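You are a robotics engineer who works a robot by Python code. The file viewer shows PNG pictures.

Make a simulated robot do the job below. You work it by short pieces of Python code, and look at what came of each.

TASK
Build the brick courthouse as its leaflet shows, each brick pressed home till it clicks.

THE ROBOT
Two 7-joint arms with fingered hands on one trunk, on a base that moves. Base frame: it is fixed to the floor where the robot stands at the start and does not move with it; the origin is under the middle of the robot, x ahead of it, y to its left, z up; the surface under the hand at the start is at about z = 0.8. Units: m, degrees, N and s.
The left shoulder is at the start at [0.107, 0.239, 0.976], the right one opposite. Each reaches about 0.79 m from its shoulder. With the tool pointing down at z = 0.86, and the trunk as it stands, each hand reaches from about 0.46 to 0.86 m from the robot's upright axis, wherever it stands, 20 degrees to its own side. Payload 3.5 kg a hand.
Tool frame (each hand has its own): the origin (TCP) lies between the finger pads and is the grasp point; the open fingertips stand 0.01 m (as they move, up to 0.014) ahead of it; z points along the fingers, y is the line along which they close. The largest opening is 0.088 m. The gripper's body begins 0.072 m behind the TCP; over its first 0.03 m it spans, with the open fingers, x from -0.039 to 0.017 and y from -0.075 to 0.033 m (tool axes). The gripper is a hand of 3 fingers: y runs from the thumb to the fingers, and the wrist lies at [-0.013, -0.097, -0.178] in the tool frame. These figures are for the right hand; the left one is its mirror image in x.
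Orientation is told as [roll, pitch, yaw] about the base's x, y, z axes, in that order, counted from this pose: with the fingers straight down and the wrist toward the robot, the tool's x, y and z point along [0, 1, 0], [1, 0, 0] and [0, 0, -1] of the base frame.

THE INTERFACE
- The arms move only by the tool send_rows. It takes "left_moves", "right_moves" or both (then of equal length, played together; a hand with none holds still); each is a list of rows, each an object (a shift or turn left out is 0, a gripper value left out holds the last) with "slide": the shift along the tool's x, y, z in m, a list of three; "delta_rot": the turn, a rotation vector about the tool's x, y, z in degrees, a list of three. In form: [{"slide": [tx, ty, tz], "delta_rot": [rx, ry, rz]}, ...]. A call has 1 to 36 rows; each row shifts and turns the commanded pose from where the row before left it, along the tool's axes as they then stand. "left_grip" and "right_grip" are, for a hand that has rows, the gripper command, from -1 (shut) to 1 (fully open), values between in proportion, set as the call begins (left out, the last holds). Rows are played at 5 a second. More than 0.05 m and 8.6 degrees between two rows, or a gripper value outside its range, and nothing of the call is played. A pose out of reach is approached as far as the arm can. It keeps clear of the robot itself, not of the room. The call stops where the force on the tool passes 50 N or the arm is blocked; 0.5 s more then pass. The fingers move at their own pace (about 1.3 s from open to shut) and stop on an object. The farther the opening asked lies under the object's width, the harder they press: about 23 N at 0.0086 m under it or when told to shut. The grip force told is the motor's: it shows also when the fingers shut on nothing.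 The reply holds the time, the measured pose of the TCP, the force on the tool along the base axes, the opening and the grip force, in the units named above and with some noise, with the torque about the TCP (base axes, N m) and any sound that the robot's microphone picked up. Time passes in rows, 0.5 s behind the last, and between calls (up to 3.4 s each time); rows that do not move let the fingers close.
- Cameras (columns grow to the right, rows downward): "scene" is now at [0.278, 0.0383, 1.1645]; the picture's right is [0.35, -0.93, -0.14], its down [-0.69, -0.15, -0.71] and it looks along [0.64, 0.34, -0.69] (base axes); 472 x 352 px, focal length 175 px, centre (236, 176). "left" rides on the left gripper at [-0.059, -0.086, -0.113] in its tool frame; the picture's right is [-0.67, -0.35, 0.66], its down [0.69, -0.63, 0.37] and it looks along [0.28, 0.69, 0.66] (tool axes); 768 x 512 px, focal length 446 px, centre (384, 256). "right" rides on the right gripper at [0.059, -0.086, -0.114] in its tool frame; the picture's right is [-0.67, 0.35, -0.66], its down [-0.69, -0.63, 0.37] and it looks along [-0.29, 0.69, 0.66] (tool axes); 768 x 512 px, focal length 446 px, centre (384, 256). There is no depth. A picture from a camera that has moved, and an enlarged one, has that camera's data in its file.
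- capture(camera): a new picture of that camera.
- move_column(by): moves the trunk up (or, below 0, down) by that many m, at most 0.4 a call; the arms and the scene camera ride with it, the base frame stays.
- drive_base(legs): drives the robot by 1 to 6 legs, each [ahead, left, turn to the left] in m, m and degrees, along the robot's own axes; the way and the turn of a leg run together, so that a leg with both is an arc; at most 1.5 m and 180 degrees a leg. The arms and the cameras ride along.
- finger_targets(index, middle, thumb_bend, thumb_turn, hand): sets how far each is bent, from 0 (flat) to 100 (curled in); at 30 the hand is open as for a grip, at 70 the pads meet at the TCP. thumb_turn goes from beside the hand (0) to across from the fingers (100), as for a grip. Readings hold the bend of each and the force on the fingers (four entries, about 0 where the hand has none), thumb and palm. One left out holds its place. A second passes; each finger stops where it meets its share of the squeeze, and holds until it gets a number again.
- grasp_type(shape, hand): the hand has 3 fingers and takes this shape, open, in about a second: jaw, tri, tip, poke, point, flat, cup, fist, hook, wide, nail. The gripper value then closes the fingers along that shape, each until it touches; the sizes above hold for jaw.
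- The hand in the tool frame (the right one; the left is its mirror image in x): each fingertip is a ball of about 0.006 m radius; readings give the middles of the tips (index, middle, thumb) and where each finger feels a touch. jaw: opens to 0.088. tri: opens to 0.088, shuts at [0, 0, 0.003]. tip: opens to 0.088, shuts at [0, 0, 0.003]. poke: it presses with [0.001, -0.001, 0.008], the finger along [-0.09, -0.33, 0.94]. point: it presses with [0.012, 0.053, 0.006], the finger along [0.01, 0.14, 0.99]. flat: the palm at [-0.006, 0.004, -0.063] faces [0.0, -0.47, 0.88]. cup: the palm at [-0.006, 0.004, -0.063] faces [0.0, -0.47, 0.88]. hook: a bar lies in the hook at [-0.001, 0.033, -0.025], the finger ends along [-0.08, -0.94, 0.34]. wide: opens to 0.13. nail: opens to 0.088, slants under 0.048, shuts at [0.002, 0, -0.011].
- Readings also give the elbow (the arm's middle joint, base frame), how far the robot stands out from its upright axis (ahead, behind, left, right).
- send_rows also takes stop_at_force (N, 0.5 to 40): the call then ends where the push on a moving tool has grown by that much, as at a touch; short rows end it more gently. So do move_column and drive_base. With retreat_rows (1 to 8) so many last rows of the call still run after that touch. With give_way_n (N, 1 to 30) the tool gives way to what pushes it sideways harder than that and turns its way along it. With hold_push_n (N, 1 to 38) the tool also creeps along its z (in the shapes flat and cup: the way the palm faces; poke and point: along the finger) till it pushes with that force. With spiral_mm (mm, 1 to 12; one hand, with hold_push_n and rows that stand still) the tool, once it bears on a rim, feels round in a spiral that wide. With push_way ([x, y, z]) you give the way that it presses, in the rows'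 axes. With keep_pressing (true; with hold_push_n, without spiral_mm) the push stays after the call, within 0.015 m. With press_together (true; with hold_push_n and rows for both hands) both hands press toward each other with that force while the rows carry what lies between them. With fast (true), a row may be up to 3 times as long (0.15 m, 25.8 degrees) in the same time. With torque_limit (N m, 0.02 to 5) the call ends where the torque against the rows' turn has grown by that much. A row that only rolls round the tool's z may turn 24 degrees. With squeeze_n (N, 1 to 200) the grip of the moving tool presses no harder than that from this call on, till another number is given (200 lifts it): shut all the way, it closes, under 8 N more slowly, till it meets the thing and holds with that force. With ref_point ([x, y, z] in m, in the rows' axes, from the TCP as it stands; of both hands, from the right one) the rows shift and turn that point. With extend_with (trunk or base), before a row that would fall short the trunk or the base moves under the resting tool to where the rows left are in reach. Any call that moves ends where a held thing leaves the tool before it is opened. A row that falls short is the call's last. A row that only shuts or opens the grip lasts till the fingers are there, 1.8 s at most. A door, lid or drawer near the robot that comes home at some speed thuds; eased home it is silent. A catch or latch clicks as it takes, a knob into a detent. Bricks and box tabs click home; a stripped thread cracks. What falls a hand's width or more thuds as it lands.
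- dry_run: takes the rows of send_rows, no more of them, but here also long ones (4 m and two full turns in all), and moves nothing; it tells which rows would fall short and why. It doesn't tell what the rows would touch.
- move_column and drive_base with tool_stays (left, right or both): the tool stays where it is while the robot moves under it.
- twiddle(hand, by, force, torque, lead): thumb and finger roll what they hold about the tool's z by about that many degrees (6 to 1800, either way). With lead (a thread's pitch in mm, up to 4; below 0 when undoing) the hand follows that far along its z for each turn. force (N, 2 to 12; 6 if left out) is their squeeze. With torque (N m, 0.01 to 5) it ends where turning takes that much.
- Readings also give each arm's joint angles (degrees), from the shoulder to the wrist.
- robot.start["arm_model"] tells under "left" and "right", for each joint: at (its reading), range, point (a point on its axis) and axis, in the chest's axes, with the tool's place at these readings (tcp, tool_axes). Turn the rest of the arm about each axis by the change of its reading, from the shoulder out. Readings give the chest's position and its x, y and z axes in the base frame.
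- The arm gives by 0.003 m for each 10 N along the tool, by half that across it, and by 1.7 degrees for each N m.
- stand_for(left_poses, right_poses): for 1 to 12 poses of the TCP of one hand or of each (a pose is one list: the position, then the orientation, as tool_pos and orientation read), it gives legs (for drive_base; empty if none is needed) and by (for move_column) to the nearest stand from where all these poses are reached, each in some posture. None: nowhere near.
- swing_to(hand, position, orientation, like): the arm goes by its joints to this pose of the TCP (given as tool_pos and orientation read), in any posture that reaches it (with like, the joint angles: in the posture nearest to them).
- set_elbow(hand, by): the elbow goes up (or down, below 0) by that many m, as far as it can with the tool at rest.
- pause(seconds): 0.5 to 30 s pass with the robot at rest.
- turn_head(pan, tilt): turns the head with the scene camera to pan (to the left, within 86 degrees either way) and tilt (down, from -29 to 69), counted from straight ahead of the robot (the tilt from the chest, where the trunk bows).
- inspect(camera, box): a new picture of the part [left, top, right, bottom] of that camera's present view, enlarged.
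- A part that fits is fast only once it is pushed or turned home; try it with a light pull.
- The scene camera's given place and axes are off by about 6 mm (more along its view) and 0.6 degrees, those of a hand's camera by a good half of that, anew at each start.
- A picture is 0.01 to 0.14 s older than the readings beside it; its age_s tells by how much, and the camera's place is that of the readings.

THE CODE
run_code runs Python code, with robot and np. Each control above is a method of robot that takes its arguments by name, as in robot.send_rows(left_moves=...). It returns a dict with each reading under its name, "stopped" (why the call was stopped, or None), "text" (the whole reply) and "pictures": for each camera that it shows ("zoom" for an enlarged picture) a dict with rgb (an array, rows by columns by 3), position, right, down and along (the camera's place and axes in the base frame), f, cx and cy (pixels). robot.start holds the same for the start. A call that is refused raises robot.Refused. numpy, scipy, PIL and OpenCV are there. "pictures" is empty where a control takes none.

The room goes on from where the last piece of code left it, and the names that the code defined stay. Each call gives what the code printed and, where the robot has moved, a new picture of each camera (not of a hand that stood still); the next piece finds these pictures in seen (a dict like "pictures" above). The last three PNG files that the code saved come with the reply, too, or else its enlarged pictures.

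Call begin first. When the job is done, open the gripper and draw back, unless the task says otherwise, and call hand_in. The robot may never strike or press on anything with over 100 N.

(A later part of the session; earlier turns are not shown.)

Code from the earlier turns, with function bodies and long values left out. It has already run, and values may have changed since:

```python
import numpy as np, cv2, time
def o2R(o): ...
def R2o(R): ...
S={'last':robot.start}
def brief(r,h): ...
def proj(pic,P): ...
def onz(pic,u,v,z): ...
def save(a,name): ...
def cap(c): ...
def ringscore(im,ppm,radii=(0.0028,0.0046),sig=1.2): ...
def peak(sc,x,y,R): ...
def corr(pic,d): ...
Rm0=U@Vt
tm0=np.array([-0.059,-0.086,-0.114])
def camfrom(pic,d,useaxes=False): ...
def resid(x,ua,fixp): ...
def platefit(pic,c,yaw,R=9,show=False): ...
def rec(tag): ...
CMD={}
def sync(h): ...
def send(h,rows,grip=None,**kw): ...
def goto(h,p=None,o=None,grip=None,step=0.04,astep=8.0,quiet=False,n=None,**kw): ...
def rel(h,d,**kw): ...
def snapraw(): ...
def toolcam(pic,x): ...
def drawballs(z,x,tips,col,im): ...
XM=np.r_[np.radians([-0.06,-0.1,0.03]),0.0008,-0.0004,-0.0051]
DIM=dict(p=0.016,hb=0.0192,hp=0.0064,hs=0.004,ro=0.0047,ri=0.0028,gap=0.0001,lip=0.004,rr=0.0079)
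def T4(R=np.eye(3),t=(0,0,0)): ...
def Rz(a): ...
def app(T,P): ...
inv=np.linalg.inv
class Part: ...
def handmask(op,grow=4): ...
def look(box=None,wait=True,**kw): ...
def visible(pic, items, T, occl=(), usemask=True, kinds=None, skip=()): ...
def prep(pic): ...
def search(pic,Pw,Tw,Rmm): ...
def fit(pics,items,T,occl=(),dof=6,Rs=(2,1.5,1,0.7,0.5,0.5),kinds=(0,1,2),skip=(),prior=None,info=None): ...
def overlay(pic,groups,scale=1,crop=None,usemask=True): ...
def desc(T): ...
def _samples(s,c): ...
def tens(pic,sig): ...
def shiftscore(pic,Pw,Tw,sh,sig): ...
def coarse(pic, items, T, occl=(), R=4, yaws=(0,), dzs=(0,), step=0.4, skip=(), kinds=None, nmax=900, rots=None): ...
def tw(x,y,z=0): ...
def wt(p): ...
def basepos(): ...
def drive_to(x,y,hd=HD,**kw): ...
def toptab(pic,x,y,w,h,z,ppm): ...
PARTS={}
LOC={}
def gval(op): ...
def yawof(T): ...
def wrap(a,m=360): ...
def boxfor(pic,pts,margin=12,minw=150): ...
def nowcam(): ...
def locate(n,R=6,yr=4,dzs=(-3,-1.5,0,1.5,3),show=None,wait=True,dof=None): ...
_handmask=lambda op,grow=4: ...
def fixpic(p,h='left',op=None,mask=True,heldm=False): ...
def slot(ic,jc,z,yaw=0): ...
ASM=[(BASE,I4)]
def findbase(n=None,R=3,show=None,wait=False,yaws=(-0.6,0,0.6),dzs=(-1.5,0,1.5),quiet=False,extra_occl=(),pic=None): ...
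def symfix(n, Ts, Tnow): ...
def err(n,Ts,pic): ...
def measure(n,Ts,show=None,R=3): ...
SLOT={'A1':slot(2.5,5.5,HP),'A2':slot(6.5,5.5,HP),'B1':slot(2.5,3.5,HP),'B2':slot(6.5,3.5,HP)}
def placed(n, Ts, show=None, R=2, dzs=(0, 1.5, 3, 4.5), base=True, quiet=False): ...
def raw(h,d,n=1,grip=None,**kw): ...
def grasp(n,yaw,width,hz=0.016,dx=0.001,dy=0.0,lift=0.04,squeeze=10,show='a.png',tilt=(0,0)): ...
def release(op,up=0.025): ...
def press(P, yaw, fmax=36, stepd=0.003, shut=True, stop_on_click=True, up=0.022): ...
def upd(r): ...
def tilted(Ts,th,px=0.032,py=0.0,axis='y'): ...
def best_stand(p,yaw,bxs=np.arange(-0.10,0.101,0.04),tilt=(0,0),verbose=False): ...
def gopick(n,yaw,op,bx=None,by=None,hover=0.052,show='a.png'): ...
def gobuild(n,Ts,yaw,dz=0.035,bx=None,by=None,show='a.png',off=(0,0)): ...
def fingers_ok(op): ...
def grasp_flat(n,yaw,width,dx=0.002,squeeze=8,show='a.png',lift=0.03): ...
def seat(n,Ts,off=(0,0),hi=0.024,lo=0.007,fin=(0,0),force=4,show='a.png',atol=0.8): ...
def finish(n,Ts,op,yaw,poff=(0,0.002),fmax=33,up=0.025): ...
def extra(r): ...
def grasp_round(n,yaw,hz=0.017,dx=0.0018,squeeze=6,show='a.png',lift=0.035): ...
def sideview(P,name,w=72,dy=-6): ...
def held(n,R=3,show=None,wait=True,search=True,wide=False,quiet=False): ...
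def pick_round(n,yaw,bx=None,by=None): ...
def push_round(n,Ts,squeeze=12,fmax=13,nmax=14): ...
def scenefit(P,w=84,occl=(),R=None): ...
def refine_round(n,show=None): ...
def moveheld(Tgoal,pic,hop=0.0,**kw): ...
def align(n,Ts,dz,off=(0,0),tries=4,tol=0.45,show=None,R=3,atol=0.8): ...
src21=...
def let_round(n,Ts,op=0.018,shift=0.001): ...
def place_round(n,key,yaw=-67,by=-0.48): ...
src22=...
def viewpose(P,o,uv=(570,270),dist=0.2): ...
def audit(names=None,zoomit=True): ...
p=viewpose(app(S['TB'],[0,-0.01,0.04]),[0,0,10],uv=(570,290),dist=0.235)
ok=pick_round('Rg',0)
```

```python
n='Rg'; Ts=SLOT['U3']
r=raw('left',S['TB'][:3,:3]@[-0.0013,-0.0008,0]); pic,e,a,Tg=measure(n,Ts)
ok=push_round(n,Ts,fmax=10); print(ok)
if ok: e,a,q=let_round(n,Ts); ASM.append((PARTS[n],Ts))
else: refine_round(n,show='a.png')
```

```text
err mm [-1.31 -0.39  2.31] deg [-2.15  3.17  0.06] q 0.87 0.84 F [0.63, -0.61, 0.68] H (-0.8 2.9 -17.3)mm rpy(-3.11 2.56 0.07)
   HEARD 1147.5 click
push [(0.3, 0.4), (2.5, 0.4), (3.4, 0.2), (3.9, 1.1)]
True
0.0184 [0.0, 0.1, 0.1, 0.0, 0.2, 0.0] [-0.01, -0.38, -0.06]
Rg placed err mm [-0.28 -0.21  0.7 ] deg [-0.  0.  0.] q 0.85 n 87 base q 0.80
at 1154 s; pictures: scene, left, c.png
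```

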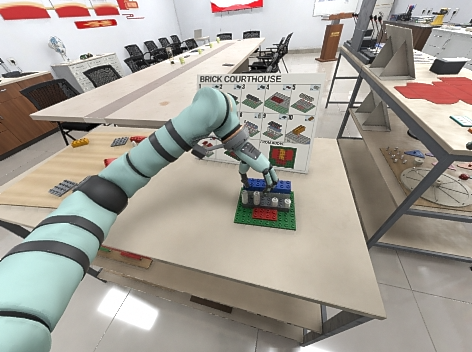

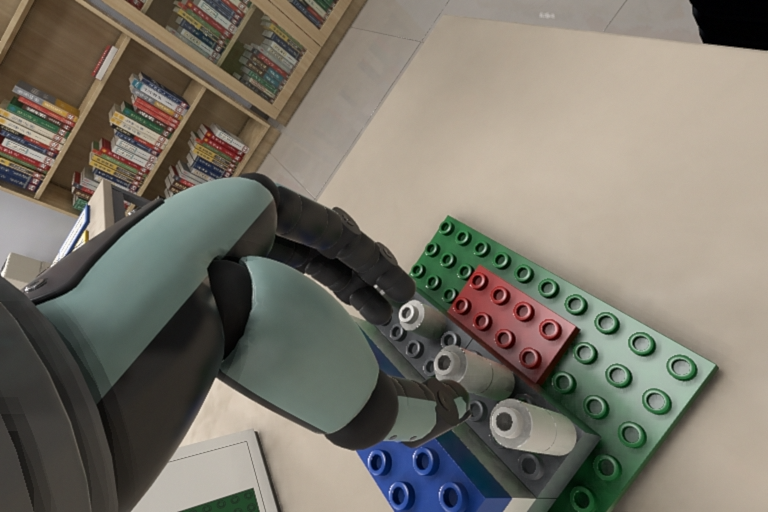

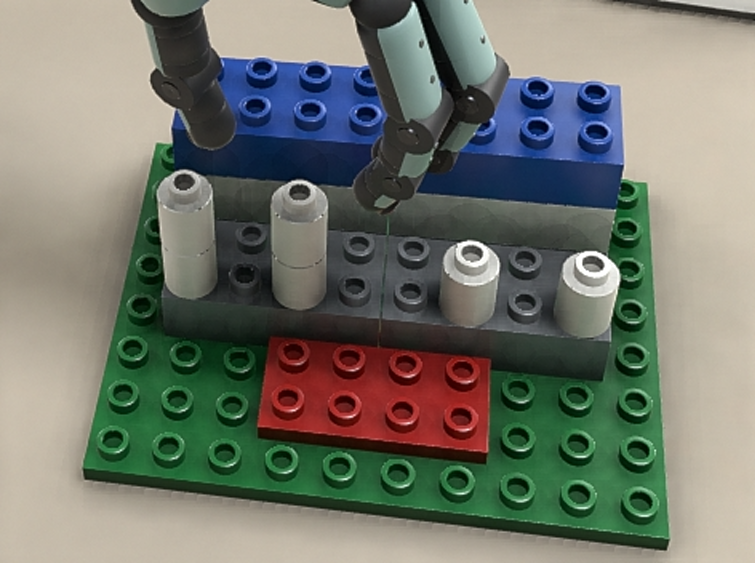

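```python
print(best_stand(LOC['Rc'][:3,3]+[0,0,0.02],-60,verbose=True))
pic,q=gopick('Rc',-58,0.03,hover=0.05,show='a.png')
locate('S2',show='b.png')
T=inv(T4(Rz(-58),LOC['Rc'][:3,3]))@LOC['S2']; print(app(T,[[-0.024,-0.032,0],[-0.024,0.032,0]])*1000)
```

```text
[(26, np.float64(0.1), np.float64(0.04), array([  85.,   31.,  -14.,   44.,  107., -111.,  -26.])), (26, np.float64(0.1), np.float64(0.12), array([  88.,   24.,  -18.,   43.,  101., -104.,  -23.])), (22, np.float64(0.1), np.float64(-0.04), array([  85.,   36.,   -8.,   37.,  108., -117.,  -32.]))]
(np.float64(0.1), np.float64(0.03525166947055411))
[(27, np.float64(0.1), np.float64(0.04), array([  84.,   32.,  -16.,   46.,  106., -109.,  -24.])), (27, np.float64(0.1), np.float64(0.12), array([  87.,   25.,  -19.,   45.,  101., -103.,  -20.])), (25, np.float64(0.1), np.float64(-0.04), array([  84.,   37.,   -9.,   40.,  108., -116.,  -30.]))]
base at [ 0.052  0.038 17.7  ] None []
base at [ 0.1    0.038 18.   ] None []
left t 1165.3 pos [0.7071, 0.4338, 0.8582] ori [0.0, -0.1, -57.8] F [0.0, 0.3, -0.4] M [-0.01, 0.03, 0.01] open 0.029 gf 0.1 stopped None
[91.0, 40.7, -38.2, 47.4, 123.6, -99.4, -24.4] [0.379, 0.5018, 0.9809]
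Rc at (701.2 436.7 808.5)mm rpy(0.00 0.00 0.00) score 0.41 q 0.90
S2 at (745.8 463.0 807.4)mm rpy(0.00 0.00 16.58) score 0.29 q 0.75
[[ 25.8321  20.1392  -1.0412]
 [-35.8636  37.1581  -1.0412]]
at 1166 s; pictures: scene, right, left, a.png, b.png
```

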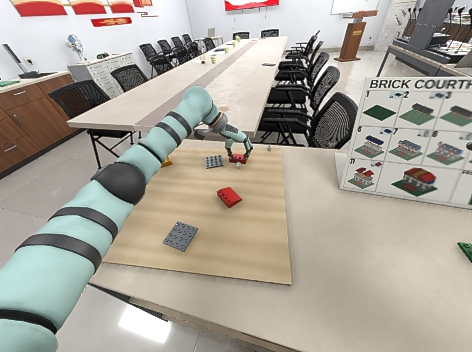

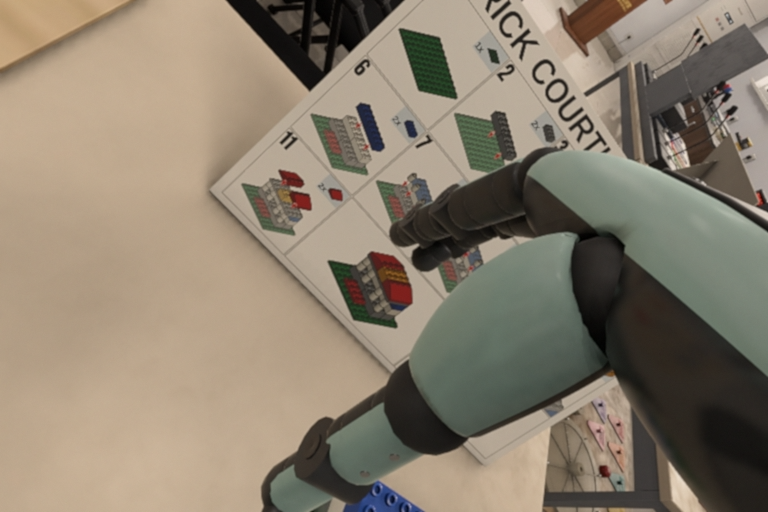

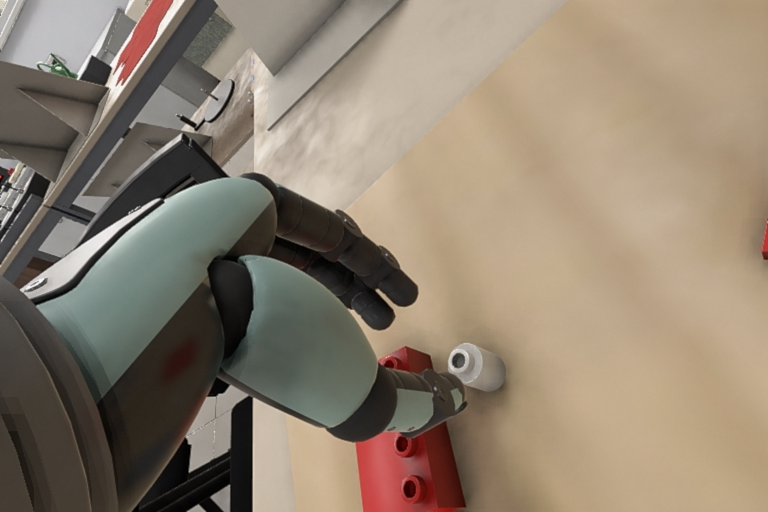

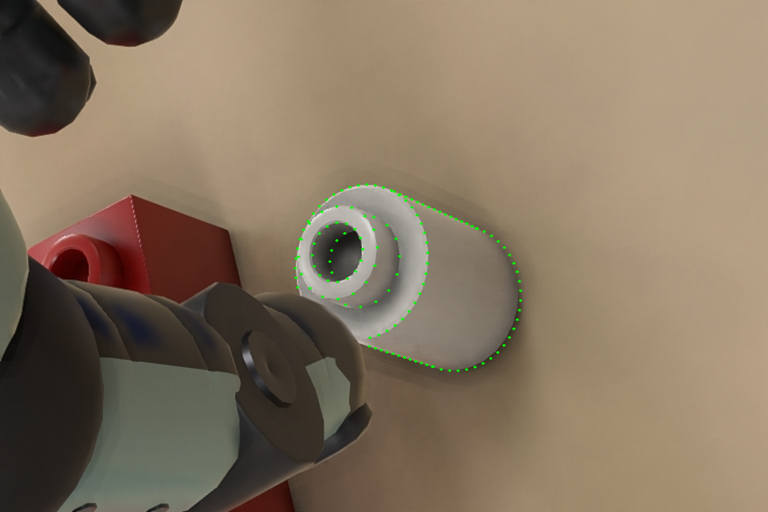

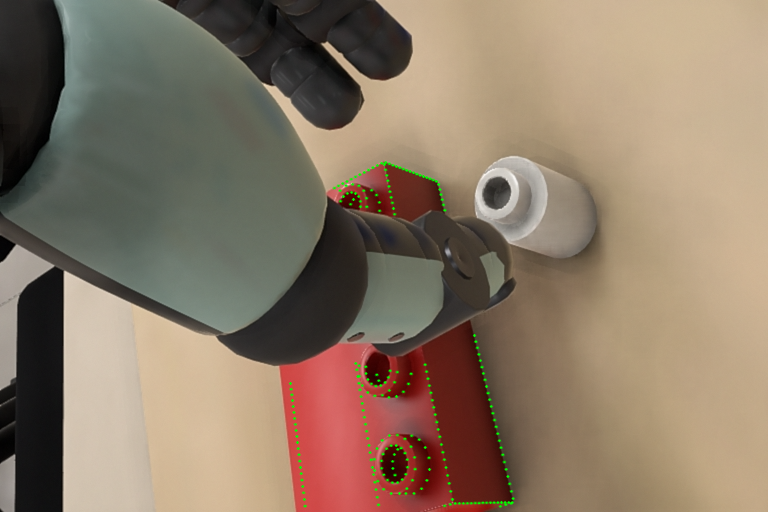

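```python
src21=src21.replace("np.abs(res[0][:2]).max()>1.0 or","np.abs(res[0][:2]).max()>1.0 or np.abs(res[1][:2]).max()>4 or"); exec(src21)
ok=False
if fingers_ok(0.03):
    goto('left',LOC['Rc'][:3,3]+[0,0,0.044],[0,0,-58],quiet=True); locate('Rc',R=2,dzs=(0,))
    ok=grasp_round('Rc',-58,hz=0.0172,squeeze=7)
print(ok)
if ok: print(place_round('Rc','U6',yaw=-72,by=-0.49))
```

```text
Rc at (702.2 436.0 808.3)mm rpy(0.00 0.00 0.00) score 0.42 q 0.92
Rc at (703.1 436.1 808.3)mm rpy(0.00 0.00 0.00) score 0.41 q 0.88
left t 1174.3 pos [0.7029, 0.4356, 0.8249] ori [0.0, -0.1, -58.0] F [-0.1, 0.6, 0.5] M [0.03, -0.03, -0.02] open 0.0097 gf 5.5 stopped None
[[-0.0045, 0.0103, 0.0027], [0.0098, 0.0108, 0.0032], [-0.0002, -0.0115, 0.002]] [3.8, 2.3, 0.1, 0.0, 5.5, 0.0] [[-0.0017, 0.0063, 0.003], [0.0068, 0.0074, 0.0033], [0.0007, -0.0077, 0.0016]]
Rc held (0.5 3.2 -17.2)mm rpy(0.77 0.09 58.00) score 0.39 q 0.94 n 76
Rc held (0.5 3.5 -17.2)mm rpy(1.98 -0.60 58.00) score 0.35 q 0.90 n 79
True
base at [ 0.042  0.037 17.9  ] None []
base at [ 0.029 -0.486 17.8  ] None []
left t 1189.6 pos [0.6806, -0.2462, 0.8949] ori [-0.1, 0.1, -72.1] F [0.4, 0.7, 0.0] M [0.03, -0.01, 0.0] open 0.0064 gf 5.0 stopped None
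[86.5, 46.3, -41.7, 94.6, 126.2, -95.9, 1.9] [0.445, 0.0108, 0.9672]
Rc held (0.1 4.2 -17.1)mm rpy(1.12 -0.78 58.00) score 0.37 q 0.91 n 71
base (680.2 -220.6 800.6)mm rpy(-0.14 0.26 -68.24) score 0.67 q 0.80 n 1693
(array([ 0.0877,  2.1384, 32.0451]), array([1.4173, 0.4516, 0.0092]))
  err mm [ 0.11  2.12 32.22] deg [1.47 0.18 0.01] q 0.89 0.80 F [0.14, 0.01, -0.03] H (0.1 4.2 -17.0)mm rpy(0.91 -0.96 58.01)
  err mm [-0.22  0.22 28.8 ] deg [ 1.25  3.46 -0.03] q 0.89 0.81 F [-0.05, -0.2, 0.12] H (-0.4 4.3 -16.9)mm rpy(3.45 1.14 58.00)
  scene q 0.84 s 0.54 d [ 7.7  2.3 -2.4] depth fix -0.6 score 0.64 (at 0: 0.57) n 41
  H (-0.7 4.1 -16.4)mm rpy(3.24 0.93 57.99)
  err mm [-0.48  0.03 29.34] deg [ 1.39  2.95 -0.02] q 0.91 0.81 F [0.03, 0.04, -0.28] H (-0.7 4.1 -16.3)mm rpy(3.12 0.72 57.99)
Rc held (-0.4 4.6 -16.3)mm rpy(2.81 0.23 57.98) score 0.35 q 0.70 n 69
  err mm [0.93 0.4  8.02] deg [ 1.89 -0.75  0.01] q 0.70 0.85 F [-0.03, -0.13, -0.09] H (-0.4 4.6 -16.3)mm rpy(2.81 0.23 57.98)
  scene q 0.81 s 0.51 d [ 7.9  1.7 -2.5] depth fix 0.0 score 0.50 (at 0: 0.50) n 42
  H (-0.3 4.3 -16.3)mm rpy(2.28 0.61 58.01)
  err mm [ 1.43 -0.36  8.03] deg [ 0.04 -2.06 -0.02] q 0.76 0.85 F [-0.07, 0.36, 0.0] H (0.1 3.9 -16.3)mm rpy(0.66 0.96 58.06)
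  err mm [0.31 0.03 7.35] deg [-0.91 -0.61  0.  ] q 0.82 0.85 F [-0.04, -0.09, 0.18] H (0.3 3.7 -16.3)mm rpy(-0.10 1.10 58.05)
  err mm [-0.61 -0.28  2.59] deg [ 0.97  2.02 -0.01] q 0.87 0.85 F [0.1, -0.09, 0.09] H (-0.7 3.9 -16.1)mm rpy(3.11 1.09 58.14)
   HEARD 1204.8 click
push [(2.8, 0.4), (3.3, 0.7), (2.7, 0.4), (3.8, 0.3)]
0.0187 [0.0, 0.0, 0.0, 0.1, 0.0, 0.1] [0.68, -0.41, 0.23]
Rc placed err mm [-0.22 -0.02  0.58] deg [0. 0. 0.] q 0.81 n 83 base q 0.80
True
at 1212 s; pictures: scene, right, left, a.png, c.png
```

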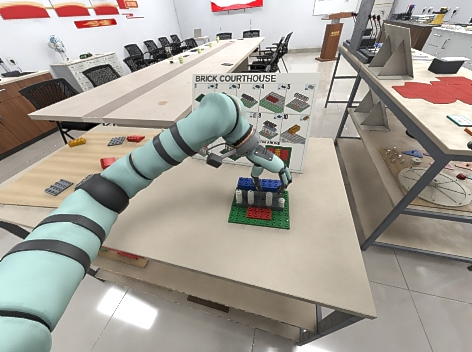

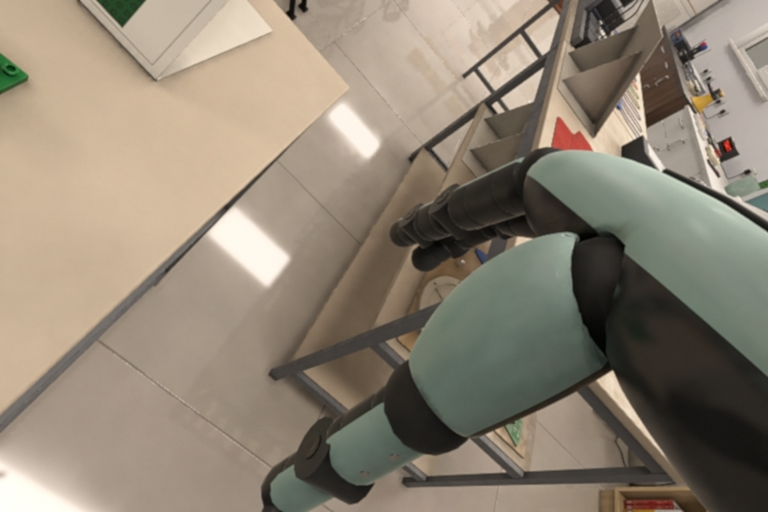

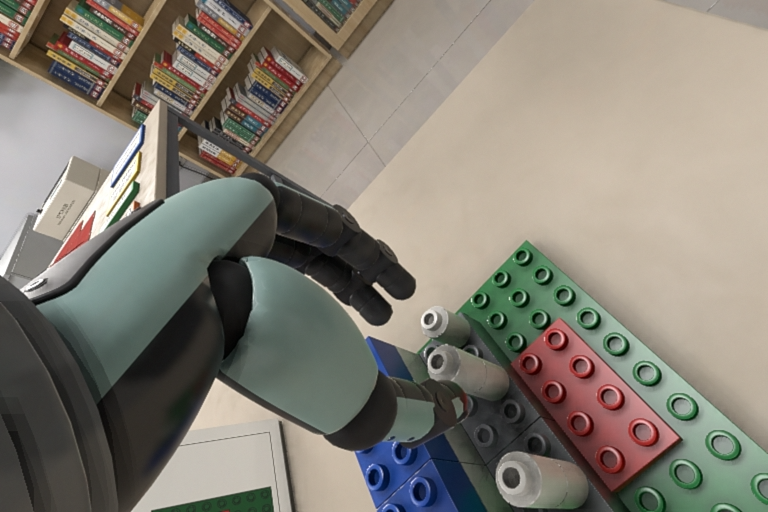

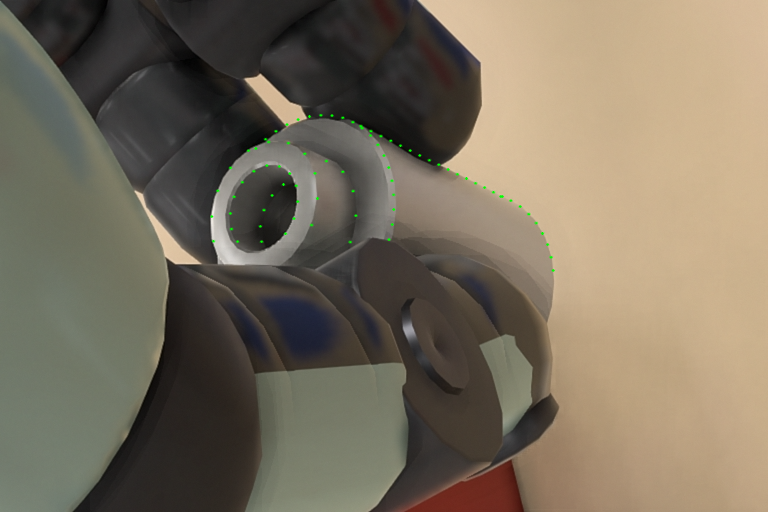

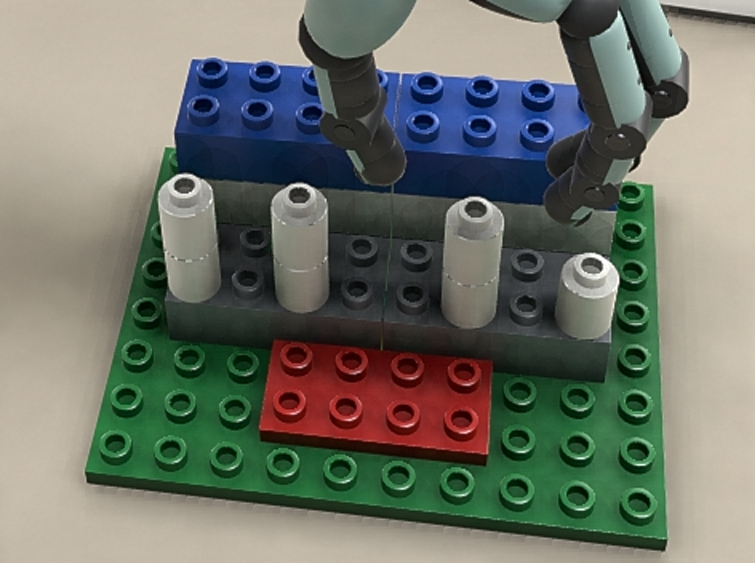

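```python
b=basepos()
r=goto('left',np.r_[CMD['left'][0][:2],1.02],quiet=True)
r=goto('left',tw(b[0]+0.57,b[1]+0.2,1.03),[0,0,0])
sync('right'); r=rel('right',[0,0,0.06])
r=upd(robot.move_column(by=-0.06)); upd(robot.pause(seconds=0.5)); sync('left'); sync('right'); brief(r,'left'); brief(r,'right'); print(r['chest position'],r['trunk travel left (down, up)'],wt(r['chest position'])-basepos()[:2])
for yaw in (10,18,25): print(yaw,best_stand(LOC['Rf'][:3,3]+[0,0,0.02],yaw,verbose=True))
print(robot.stand_for(left_poses=[[float(x) for x in LOC['Rf'][:3,3]+[0,0,0.017]]+[0,0,15]])['text'])
```

```text
left t 1215.7 pos [0.6586, -0.0875, 1.0308] ori [0.2, -0.1, 0.1] F [-0.4, -0.4, 0.0] M [0.0, -0.01, -0.03] open 0.0354 gf 0.1 stopped None
right t 1216.5 pos [0.7047, -0.5354, 1.1091] ori [0.3, 0.1, 17.8] F [0.2, -0.7, 0.8] M [0.0, -0.04, 0.02] open 0.0877 gf 0.0 stopped None
left t 1217.8 pos [0.6566, -0.089, 0.9708] ori [0.2, -0.2, 0.2] F [-0.5, -0.6, -0.5] M [0.03, 0.02, -0.03] open 0.0354 gf 0.1 stopped None
right t 1217.8 pos [0.7056, -0.5377, 1.05] ori [0.3, -0.1, 17.8] F [0.5, 0.2, -0.4] M [-0.01, 0.01, -0.01] open 0.0877 gf 0.0 stopped None
[0.2721, -0.4247, 0.9415] [-0.045, 0.41] [ 0.0982 -0.0024]
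[(18, np.float64(0.1), np.float64(-0.14), array([104.,  37., -22.,  34.,  69., -86.,  25.])), (17, np.float64(0.1), np.float64(-0.06), array([107.,  30., -29.,  34.,  68., -85.,  34.])), (-5, np.float64(0.1), np.float64(0.02), array([116.,  20., -38.,  17.,  69., -77.,  34.]))]
10 (np.float64(0.1), np.float64(-0.1363252648314674))
[(21, np.float64(0.1), np.float64(-0.14), array([104.,  37., -28.,  37.,  68., -87.,  37.])), (19, np.float64(0.1), np.float64(-0.06), array([108.,  31., -34.,  35.,  67., -86.,  45.])), (-7, np.float64(0.1), np.float64(0.02), array([117.,  19., -42.,  17.,  68., -78.,  44.]))]
18 (np.float64(0.1), np.float64(-0.1363252648314674))
[(23, np.float64(0.1), np.float64(-0.14), array([104.,  38., -32.,  38.,  67., -88.,  47.])), (19, np.float64(0.1), np.float64(-0.06), array([109.,  30., -37.,  35.,  66., -88.,  54.])), (-12, np.float64(0.1), np.float64(0.02), array([120.,  17., -54.,  13.,  75., -77.,  52.]))]
25 (np.float64(0.1), np.float64(-0.1363252648314674))
legs: [[0.0, 0.45, 0.0], [0.0, 0.0, -30.0]]
by: 0.0
at 1218 s; pictures: scene, left
```

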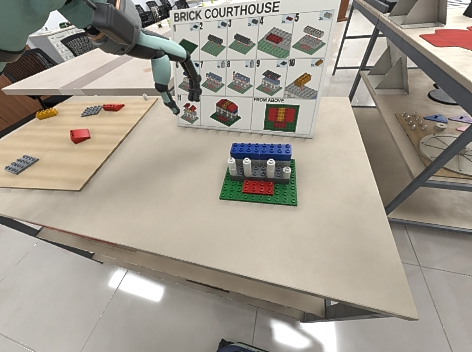

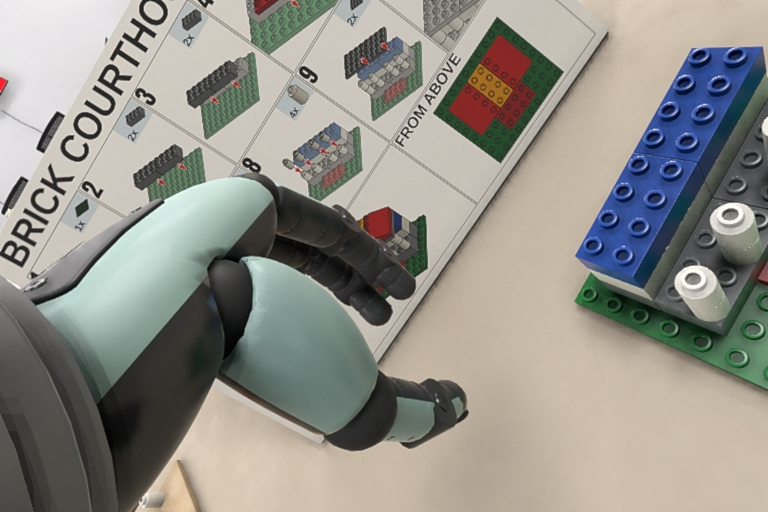

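```python
drive_to(0.05,-0.11)
upd(robot.turn_head(pan=0,tilt=69)); s1=cap('scene'); save(cv2.resize(s1['rgb'],None,fx=2,fy=2),'a.png'); print(wt(s1['position']),s1['position'][2],s1['along'],basepos())
for v in (120,140,160,180): print(v,[wt(onz(s1,236,v,z))[0].round(3) for z in (0.8,0.6,0.4,0.2)])
```

```text
base at [ 0.045 -0.111 18.2  ] None []
[ 0.2947 -0.1125] 1.0708 [-0.068  -0.0221 -0.9974] (np.float64(0.04524161372430767), np.float64(-0.11090868490618998), 18.2)
120 [np.float64(0.36), np.float64(0.409), np.float64(0.457), np.float64(0.505)]
140 [np.float64(0.33), np.float64(0.357), np.float64(0.383), np.float64(0.409)]
160 [np.float64(0.3), np.float64(0.304), np.float64(0.308), np.float64(0.312)]
180 [np.float64(0.269), np.float64(0.25), np.float64(0.231), np.float64(0.212)]
at 1223 s; pictures: scene, right, left, a.png
```

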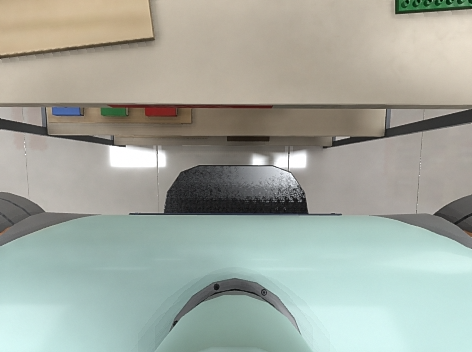

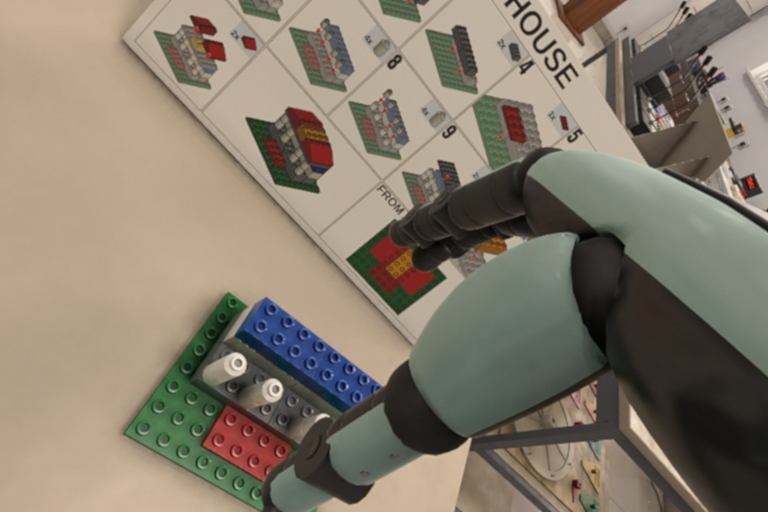

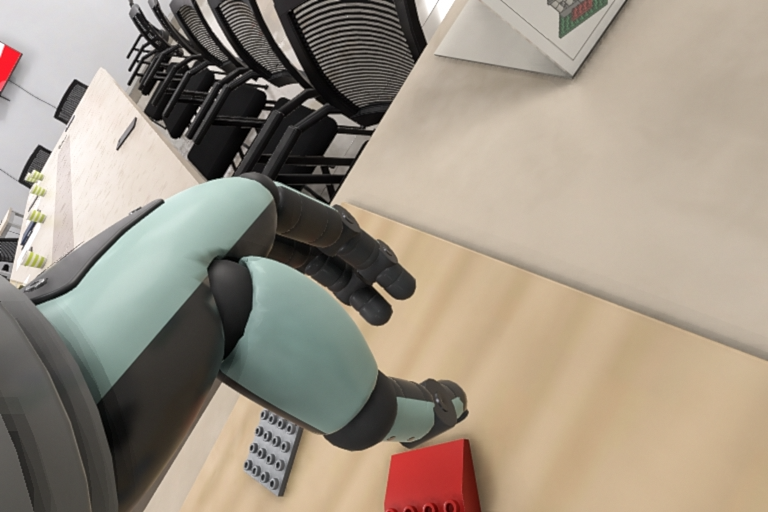

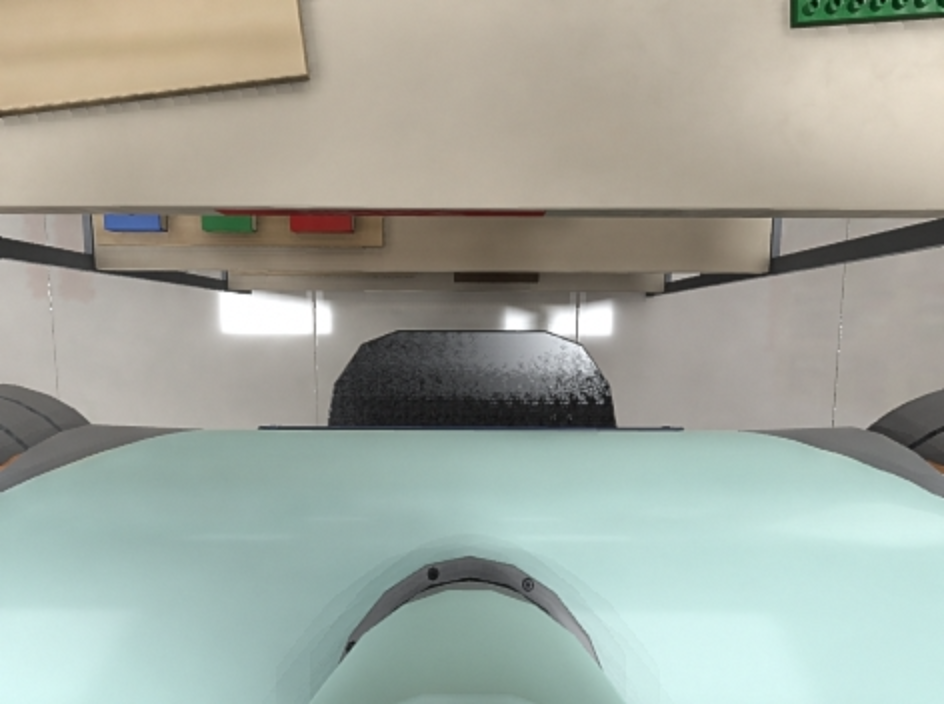

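```python
upd(robot.turn_head(pan=15,tilt=20))
drive_to(0.10,-0.11)
T=LOC['Rf']
r=goto('left',tw(0.78,0.10,0.89),[0,0,18],grip=gval(0.032),quiet=True)
r=goto('left',np.r_[T[:2,3],0.87],[0,0,20]); print(r['left_joint angles'],r['left_elbow'])
r=goto('left',T[:3,3]+[0,0,0.048],[0,0,20],quiet=True)
pic,q=locate('Rf',R=7,show='b.png'); ok=False
if q>0.7 and fingers_ok(0.032):
    goto('left',LOC['Rf'][:3,3]+[0,0,0.044],[0,0,20],quiet=True); locate('Rf',R=2,dzs=(0,))
    ok=grasp_round('Rf',20,hz=0.0172,squeeze=7)
print(ok)
```

```text
base at [ 0.1   -0.111 17.9  ] None []
left t 1229.0 pos [0.8508, 0.384, 0.8698] ori [0.3, 0.0, 19.9] F [0.3, 0.2, -0.1] M [0.01, -0.01, -0.03] open 0.0335 gf 0.0 stopped None
[114.9, 41.6, -56.2, 37.3, 88.1, -84.3, 46.5] [0.4718, 0.3418, 0.9798]
Rf at (849.5 386.2 808.4)mm rpy(0.00 0.00 0.00) score 0.45 q 0.95
Rf at (850.0 385.9 808.6)mm rpy(0.00 0.00 0.00) score 0.43 q 0.93
Rf at (849.2 385.3 808.6)mm rpy(0.00 0.00 0.00) score 0.41 q 0.95
left t 1239.6 pos [0.8491, 0.3825, 0.827] ori [0.3, -0.1, 19.9] F [-0.1, 0.9, 0.4] M [0.02, 0.01, -0.01] open 0.0102 gf 4.5 stopped None
[[-0.0048, 0.0099, 0.0028], [0.009, 0.0102, 0.0029], [0.0, -0.0126, 0.0023]] [2.0, 2.0, 0.1, 0.0, 4.2, 0.0] [[-0.0031, 0.0073, 0.003], [0.0065, 0.0071, 0.0028], [0.0006, -0.0073, 0.0032]]
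Rf held (-0.3 1.4 -17.3)mm rpy(-0.50 -0.02 -19.90) score 0.42 q 0.95 n 80
Rf held (-0.3 1.4 -17.3)mm rpy(-0.61 0.09 -19.90) score 0.39 q 0.89 n 80
True
at 1243 s; pictures: scene, right, left, b.png, a.png
```

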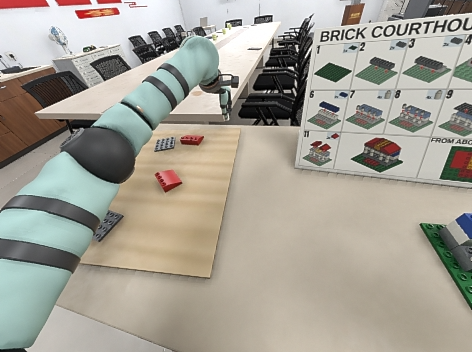

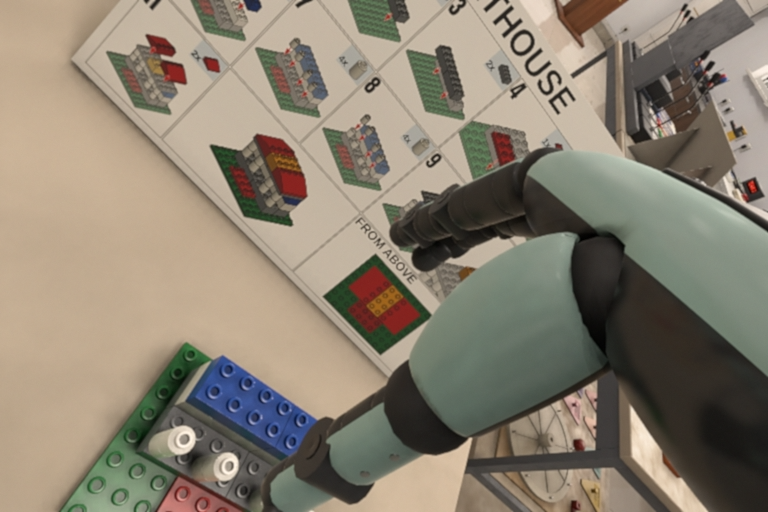

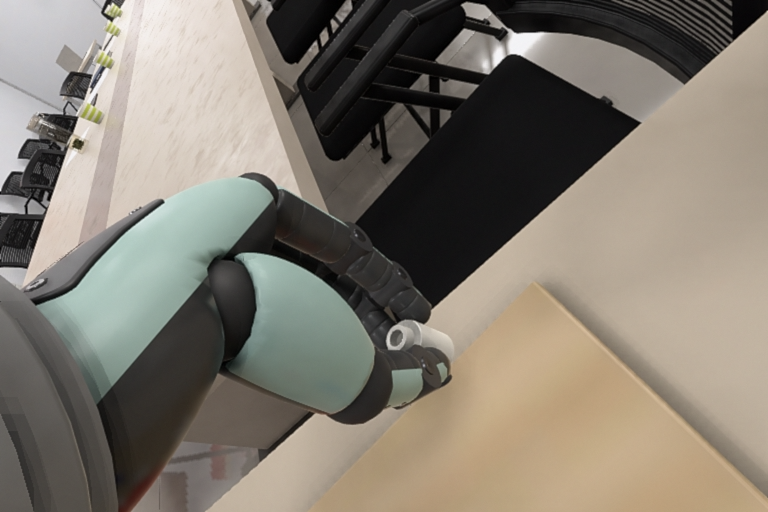

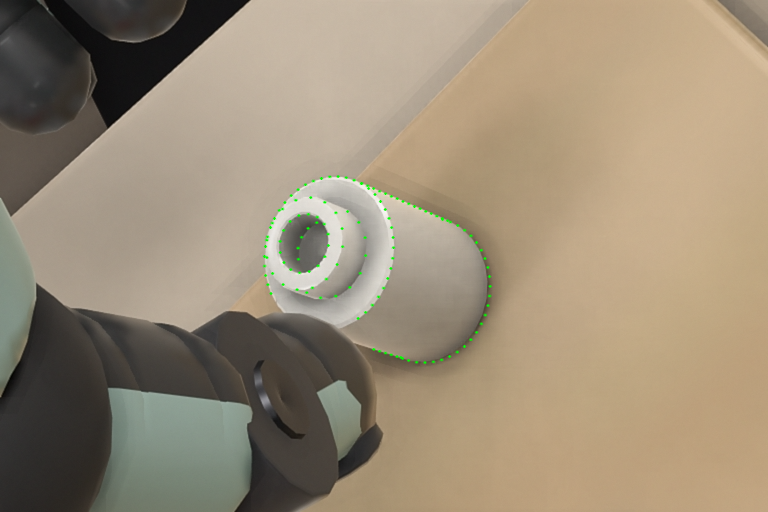

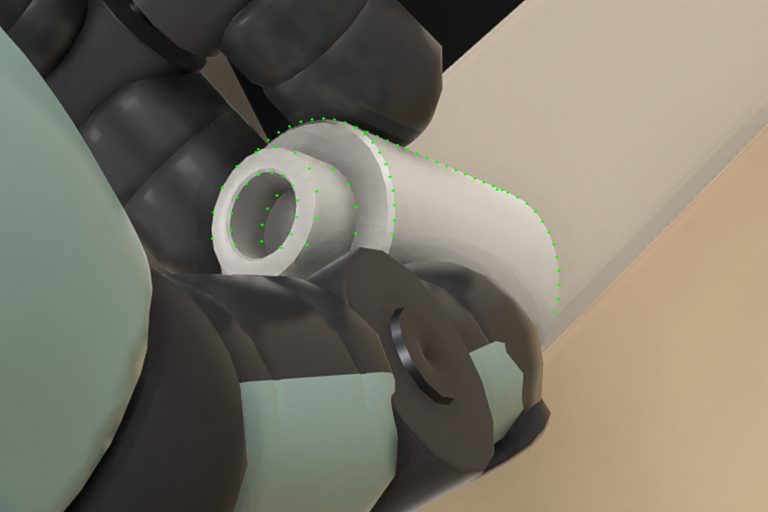

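```python
r=goto('left',tw(0.70,0.08,0.90),[0,0,10],step=0.025,quiet=True)
drive_to(0.04,-0.11)
r=upd(robot.move_column(by=0.06)); upd(robot.pause(seconds=0.5)); sync('left'); sync('right'); brief(r,'left')
upd(robot.turn_head(pan=15,tilt=25))
held('Rf')
if S['hq']>0.7: print(place_round('Rf','U8',yaw=-84,by=-0.50))
```

```text
base at [ 0.039 -0.112 18.   ] None []
left t 1249.1 pos [0.5841, 0.2726, 0.9581] ori [0.3, -0.1, 10.2] F [-0.7, -0.3, -0.1] M [-0.02, -0.01, -0.02] open 0.0097 gf 4.6 stopped None
Rf held (-0.6 1.9 -17.3)mm rpy(0.08 0.67 -19.90) score 0.38 q 0.90 n 79
base at [ 0.024 -0.501 18.3  ] None []
left t 1261.1 pos [0.6933, -0.2775, 0.8961] ori [0.1, -0.1, -84.0] F [0.0, -0.4, 0.0] M [0.01, 0.05, -0.03] open 0.0093 gf 5.0 stopped None
[91.5, 42.9, -47.5, 86.5, 134.3, -97.4, -11.0] [0.4668, -0.0221, 0.9875]
Rf held (-0.7 2.5 -17.3)mm rpy(-0.38 0.77 -19.91) score 0.38 q 0.90 n 75
base (683.1 -221.0 799.5)mm rpy(-0.15 -0.06 -67.81) score 0.68 q 0.81 n 1477
(array([-0.1401, -0.81  , 34.0555]), array([0.3279, 0.8088, 0.0016]))
  err mm [-0.12 -0.77 34.13] deg [0.29 0.73 0.  ] q 0.90 0.80 F [0.12, -0.29, -0.25] H (-0.7 2.5 -17.3)mm rpy(-0.35 0.69 -19.91)
  err mm [-0.34 -0.78 27.54] deg [0.31 0.75 0.  ] q 0.88 0.82 F [0.05, 0.06, -0.07] H (-0.7 2.5 -17.3)mm rpy(-0.37 0.71 -19.91)
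  scene q 0.87 s 0.61 d [ 5.   2.5 -2.4] depth fix 0.0 score 0.56 (at 0: 0.56) n 56
  H (-0.7 2.5 -17.4)mm rpy(-0.37 0.74 -19.91)
  err mm [-0.31 -0.78 27.51] deg [0.31 0.79 0.  ] q 0.89 0.82 F [-0.24, 0.36, -0.15] H (-0.7 2.5 -17.4)mm rpy(-0.39 0.76 -19.91)
  err mm [ 0.69 -0.06  7.34] deg [0.27 1.36 0.01] q 0.88 0.86 F [-0.15, 0.11, -0.02] H (-0.7 2.2 -17.4)mm rpy(-0.78 1.21 -19.92)
  scene q 0.83 s 0.59 d [ 5.8  1.8 -3.2] depth fix 0.4 score 0.55 (at 0: 0.54) n 46
  H (-1.3 1.8 -17.5)mm rpy(-1.86 2.94 -19.97)
  err mm [ 0.19 -0.13  7.42] deg [0.08 1.83 0.01] q 0.90 0.86 F [0.08, -0.31, 0.2] H (-1.2 2.0 -17.3)mm rpy(-1.20 1.48 -19.95)
  err mm [-0.01  0.32  2.28] deg [0.82 1.74 0.01] q 0.91 0.87 F [-0.28, 0.04, -0.37] H (-0.8 2.6 -17.3)mm rpy(-0.55 1.83 -19.93)
   HEARD 1274.0 click
push [(0.8, 0.1), (2.4, 0.4), (3.3, 0.3), (4.3, 0.7)]
0.0186 [0.1, 0.1, 0.1, 0.1, 0.0, 0.0] [0.44, -0.17, 0.24]
Rf placed err mm [0.16 0.36 0.35] deg [-0.  0.  0.] q 0.74 n 90 base q 0.84
True
at 1281 s; pictures: scene, right, left, c.png
```

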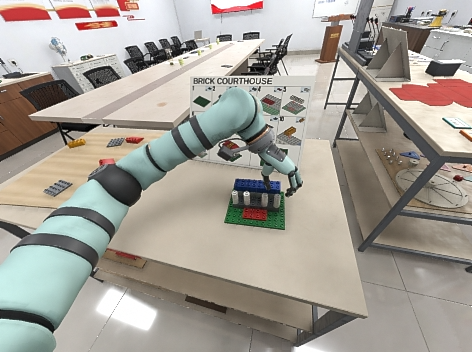

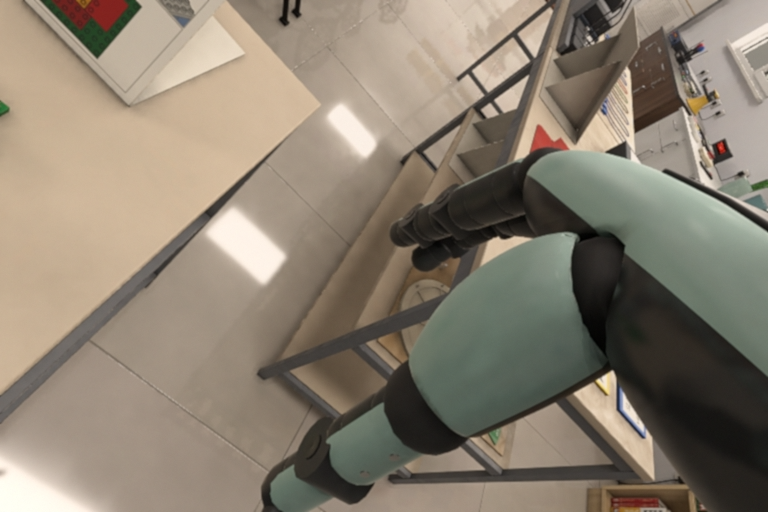

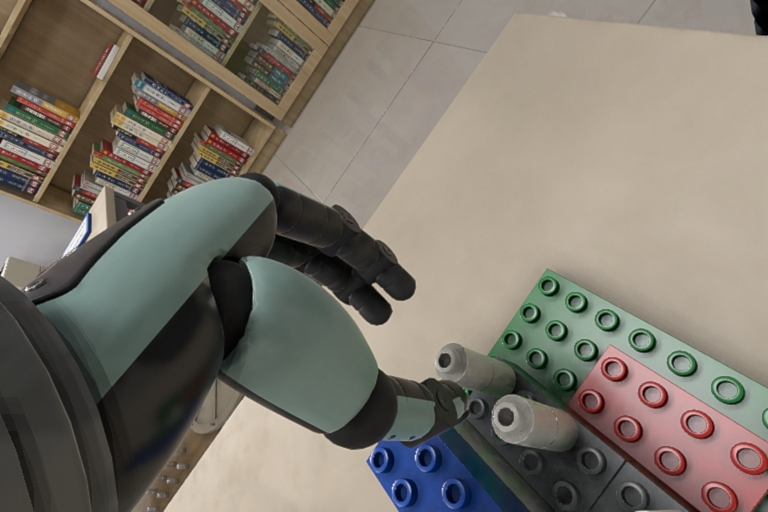

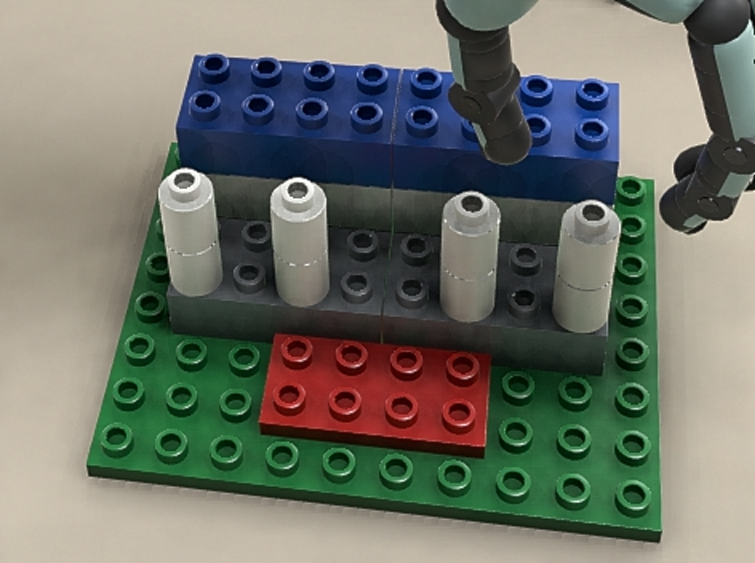

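```python
import inspect as _ins, os, glob
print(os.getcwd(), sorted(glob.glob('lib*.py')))
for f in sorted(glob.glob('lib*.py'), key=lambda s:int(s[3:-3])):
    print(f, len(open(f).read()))
print(DIM); print(S.keys()); print({k:desc(v) for k,v in LOC.items()})
```

```text
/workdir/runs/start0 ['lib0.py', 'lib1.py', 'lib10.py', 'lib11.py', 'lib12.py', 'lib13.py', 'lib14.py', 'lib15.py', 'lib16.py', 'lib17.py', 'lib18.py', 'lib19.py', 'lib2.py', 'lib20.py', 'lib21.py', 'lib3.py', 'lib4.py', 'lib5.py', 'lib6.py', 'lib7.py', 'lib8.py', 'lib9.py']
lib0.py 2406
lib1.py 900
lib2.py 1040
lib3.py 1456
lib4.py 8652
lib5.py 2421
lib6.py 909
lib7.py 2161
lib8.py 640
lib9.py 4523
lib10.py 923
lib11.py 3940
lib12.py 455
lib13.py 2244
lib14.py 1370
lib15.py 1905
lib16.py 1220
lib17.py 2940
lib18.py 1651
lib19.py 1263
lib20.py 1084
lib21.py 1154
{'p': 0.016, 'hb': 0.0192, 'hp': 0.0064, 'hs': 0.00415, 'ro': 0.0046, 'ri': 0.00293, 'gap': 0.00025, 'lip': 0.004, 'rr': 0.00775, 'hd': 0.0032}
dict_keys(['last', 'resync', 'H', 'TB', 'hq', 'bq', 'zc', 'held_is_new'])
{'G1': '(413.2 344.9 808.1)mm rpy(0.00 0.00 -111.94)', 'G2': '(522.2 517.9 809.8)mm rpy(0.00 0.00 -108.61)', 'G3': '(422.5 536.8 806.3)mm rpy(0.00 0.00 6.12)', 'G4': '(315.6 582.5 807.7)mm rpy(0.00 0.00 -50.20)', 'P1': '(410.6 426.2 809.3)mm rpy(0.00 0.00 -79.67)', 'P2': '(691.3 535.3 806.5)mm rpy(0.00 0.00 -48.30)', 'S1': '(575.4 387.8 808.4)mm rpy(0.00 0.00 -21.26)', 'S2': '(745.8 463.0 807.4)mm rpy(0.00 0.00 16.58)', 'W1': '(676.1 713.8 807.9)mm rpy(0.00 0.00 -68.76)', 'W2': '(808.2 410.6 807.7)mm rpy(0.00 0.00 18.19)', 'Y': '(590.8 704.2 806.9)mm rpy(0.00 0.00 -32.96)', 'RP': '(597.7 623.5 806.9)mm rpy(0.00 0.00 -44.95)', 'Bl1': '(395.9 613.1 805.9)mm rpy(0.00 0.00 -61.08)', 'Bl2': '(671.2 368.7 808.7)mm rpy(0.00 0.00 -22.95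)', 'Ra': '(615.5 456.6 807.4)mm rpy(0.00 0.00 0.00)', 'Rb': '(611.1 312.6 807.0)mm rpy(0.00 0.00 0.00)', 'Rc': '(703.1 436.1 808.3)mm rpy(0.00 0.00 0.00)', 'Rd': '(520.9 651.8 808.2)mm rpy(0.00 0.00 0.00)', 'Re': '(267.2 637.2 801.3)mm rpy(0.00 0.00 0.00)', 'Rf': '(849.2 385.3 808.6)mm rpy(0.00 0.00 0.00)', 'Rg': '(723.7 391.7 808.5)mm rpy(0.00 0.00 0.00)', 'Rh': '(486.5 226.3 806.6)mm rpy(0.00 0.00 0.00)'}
at 1281 s; pictures: none, as the robot has not moved
```

```python
print(CMD['left'][0], R2o(CMD['left'][1]), basepos())
goto('left',np.r_[CMD['left'][0][:2],0.94],quiet=True)
P=app(S['TB'],[0,-0.008,0.045])
p=viewpose(P,[0,0,-67],uv=(560,360),dist=0.21); print(p)
p[2]=max(p[2],0.915)
goto('left',p,[0,0,-67])
print([ (a.name) for a,b in ASM])
pic=audit()
save(overlay(pic,[(ASM,S['TB'],(),(255,0,0))],2,crop=[300,100,768,512]),'a.png')
sc=cap('scene'); uv=proj(sc,tw(0.8,-0.33,0.95))[0]; print(uv)
```

```text
[ 0.6939 -0.2777  0.892 ] [  0.   -0.1 -84. ] (np.float64(0.02376235503610649), np.float64(-0.5015926639048243), 18.3)
[ 0.7    -0.223   0.9171]
left t 1282.7 pos [0.7011, -0.2246, 0.9168] ori [-0.1, 0.1, -66.9] F [-0.4, 0.3, 0.4] M [-0.02, 0.01, 0.01] open 0.0354 gf 0.1 stopped None
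['base', 'G1', 'G2', 'G3', 'G4', 'RP', 'W2', 'W1', 'Bl2', 'Bl1', 'Rh', 'Rb', 'Ra', 'Rd', 'Re', 'Rg', 'Rc', 'Rf']
base (681.9 -221.5 799.9)mm rpy(-0.18 -0.03 -67.68) score 0.69 q 0.79 n 2238
G1 dz 0.3 score 0.86 n 43 | G2 dz -1.5 score 0.84 n 56 | G3 dz 0.1 score 0.65 n 346 | G4 dz 0.1 score 0.70 n 390 | RP dz -0.3 score 0.85 n 541 | W2 dz 0.1 score 0.88 n 57 | W1 dz 0.2 score 0.85 n 84 | Bl2 dz 0.0 score 0.74 n 306 | Bl1 dz -0.1 score 0.79 n 397 | Rh dz 0.2 score 0.56 n 34 | Rb dz 0.3 score 0.56 n 56 | Ra dz -0.1 score 0.40 n 58 | Rd dz 0.0 score 0.40 n 54 | Re dz 0.1 score 0.54 n 97 | Rg dz 0.2 score 0.62 n 126 | Rc dz 0.3 score 0.74 n 126 | Rf dz 0.6 score 0.49 n 123 | 
[239.1348 122.9302]
at 1283 s; pictures: scene, left, a.png
```

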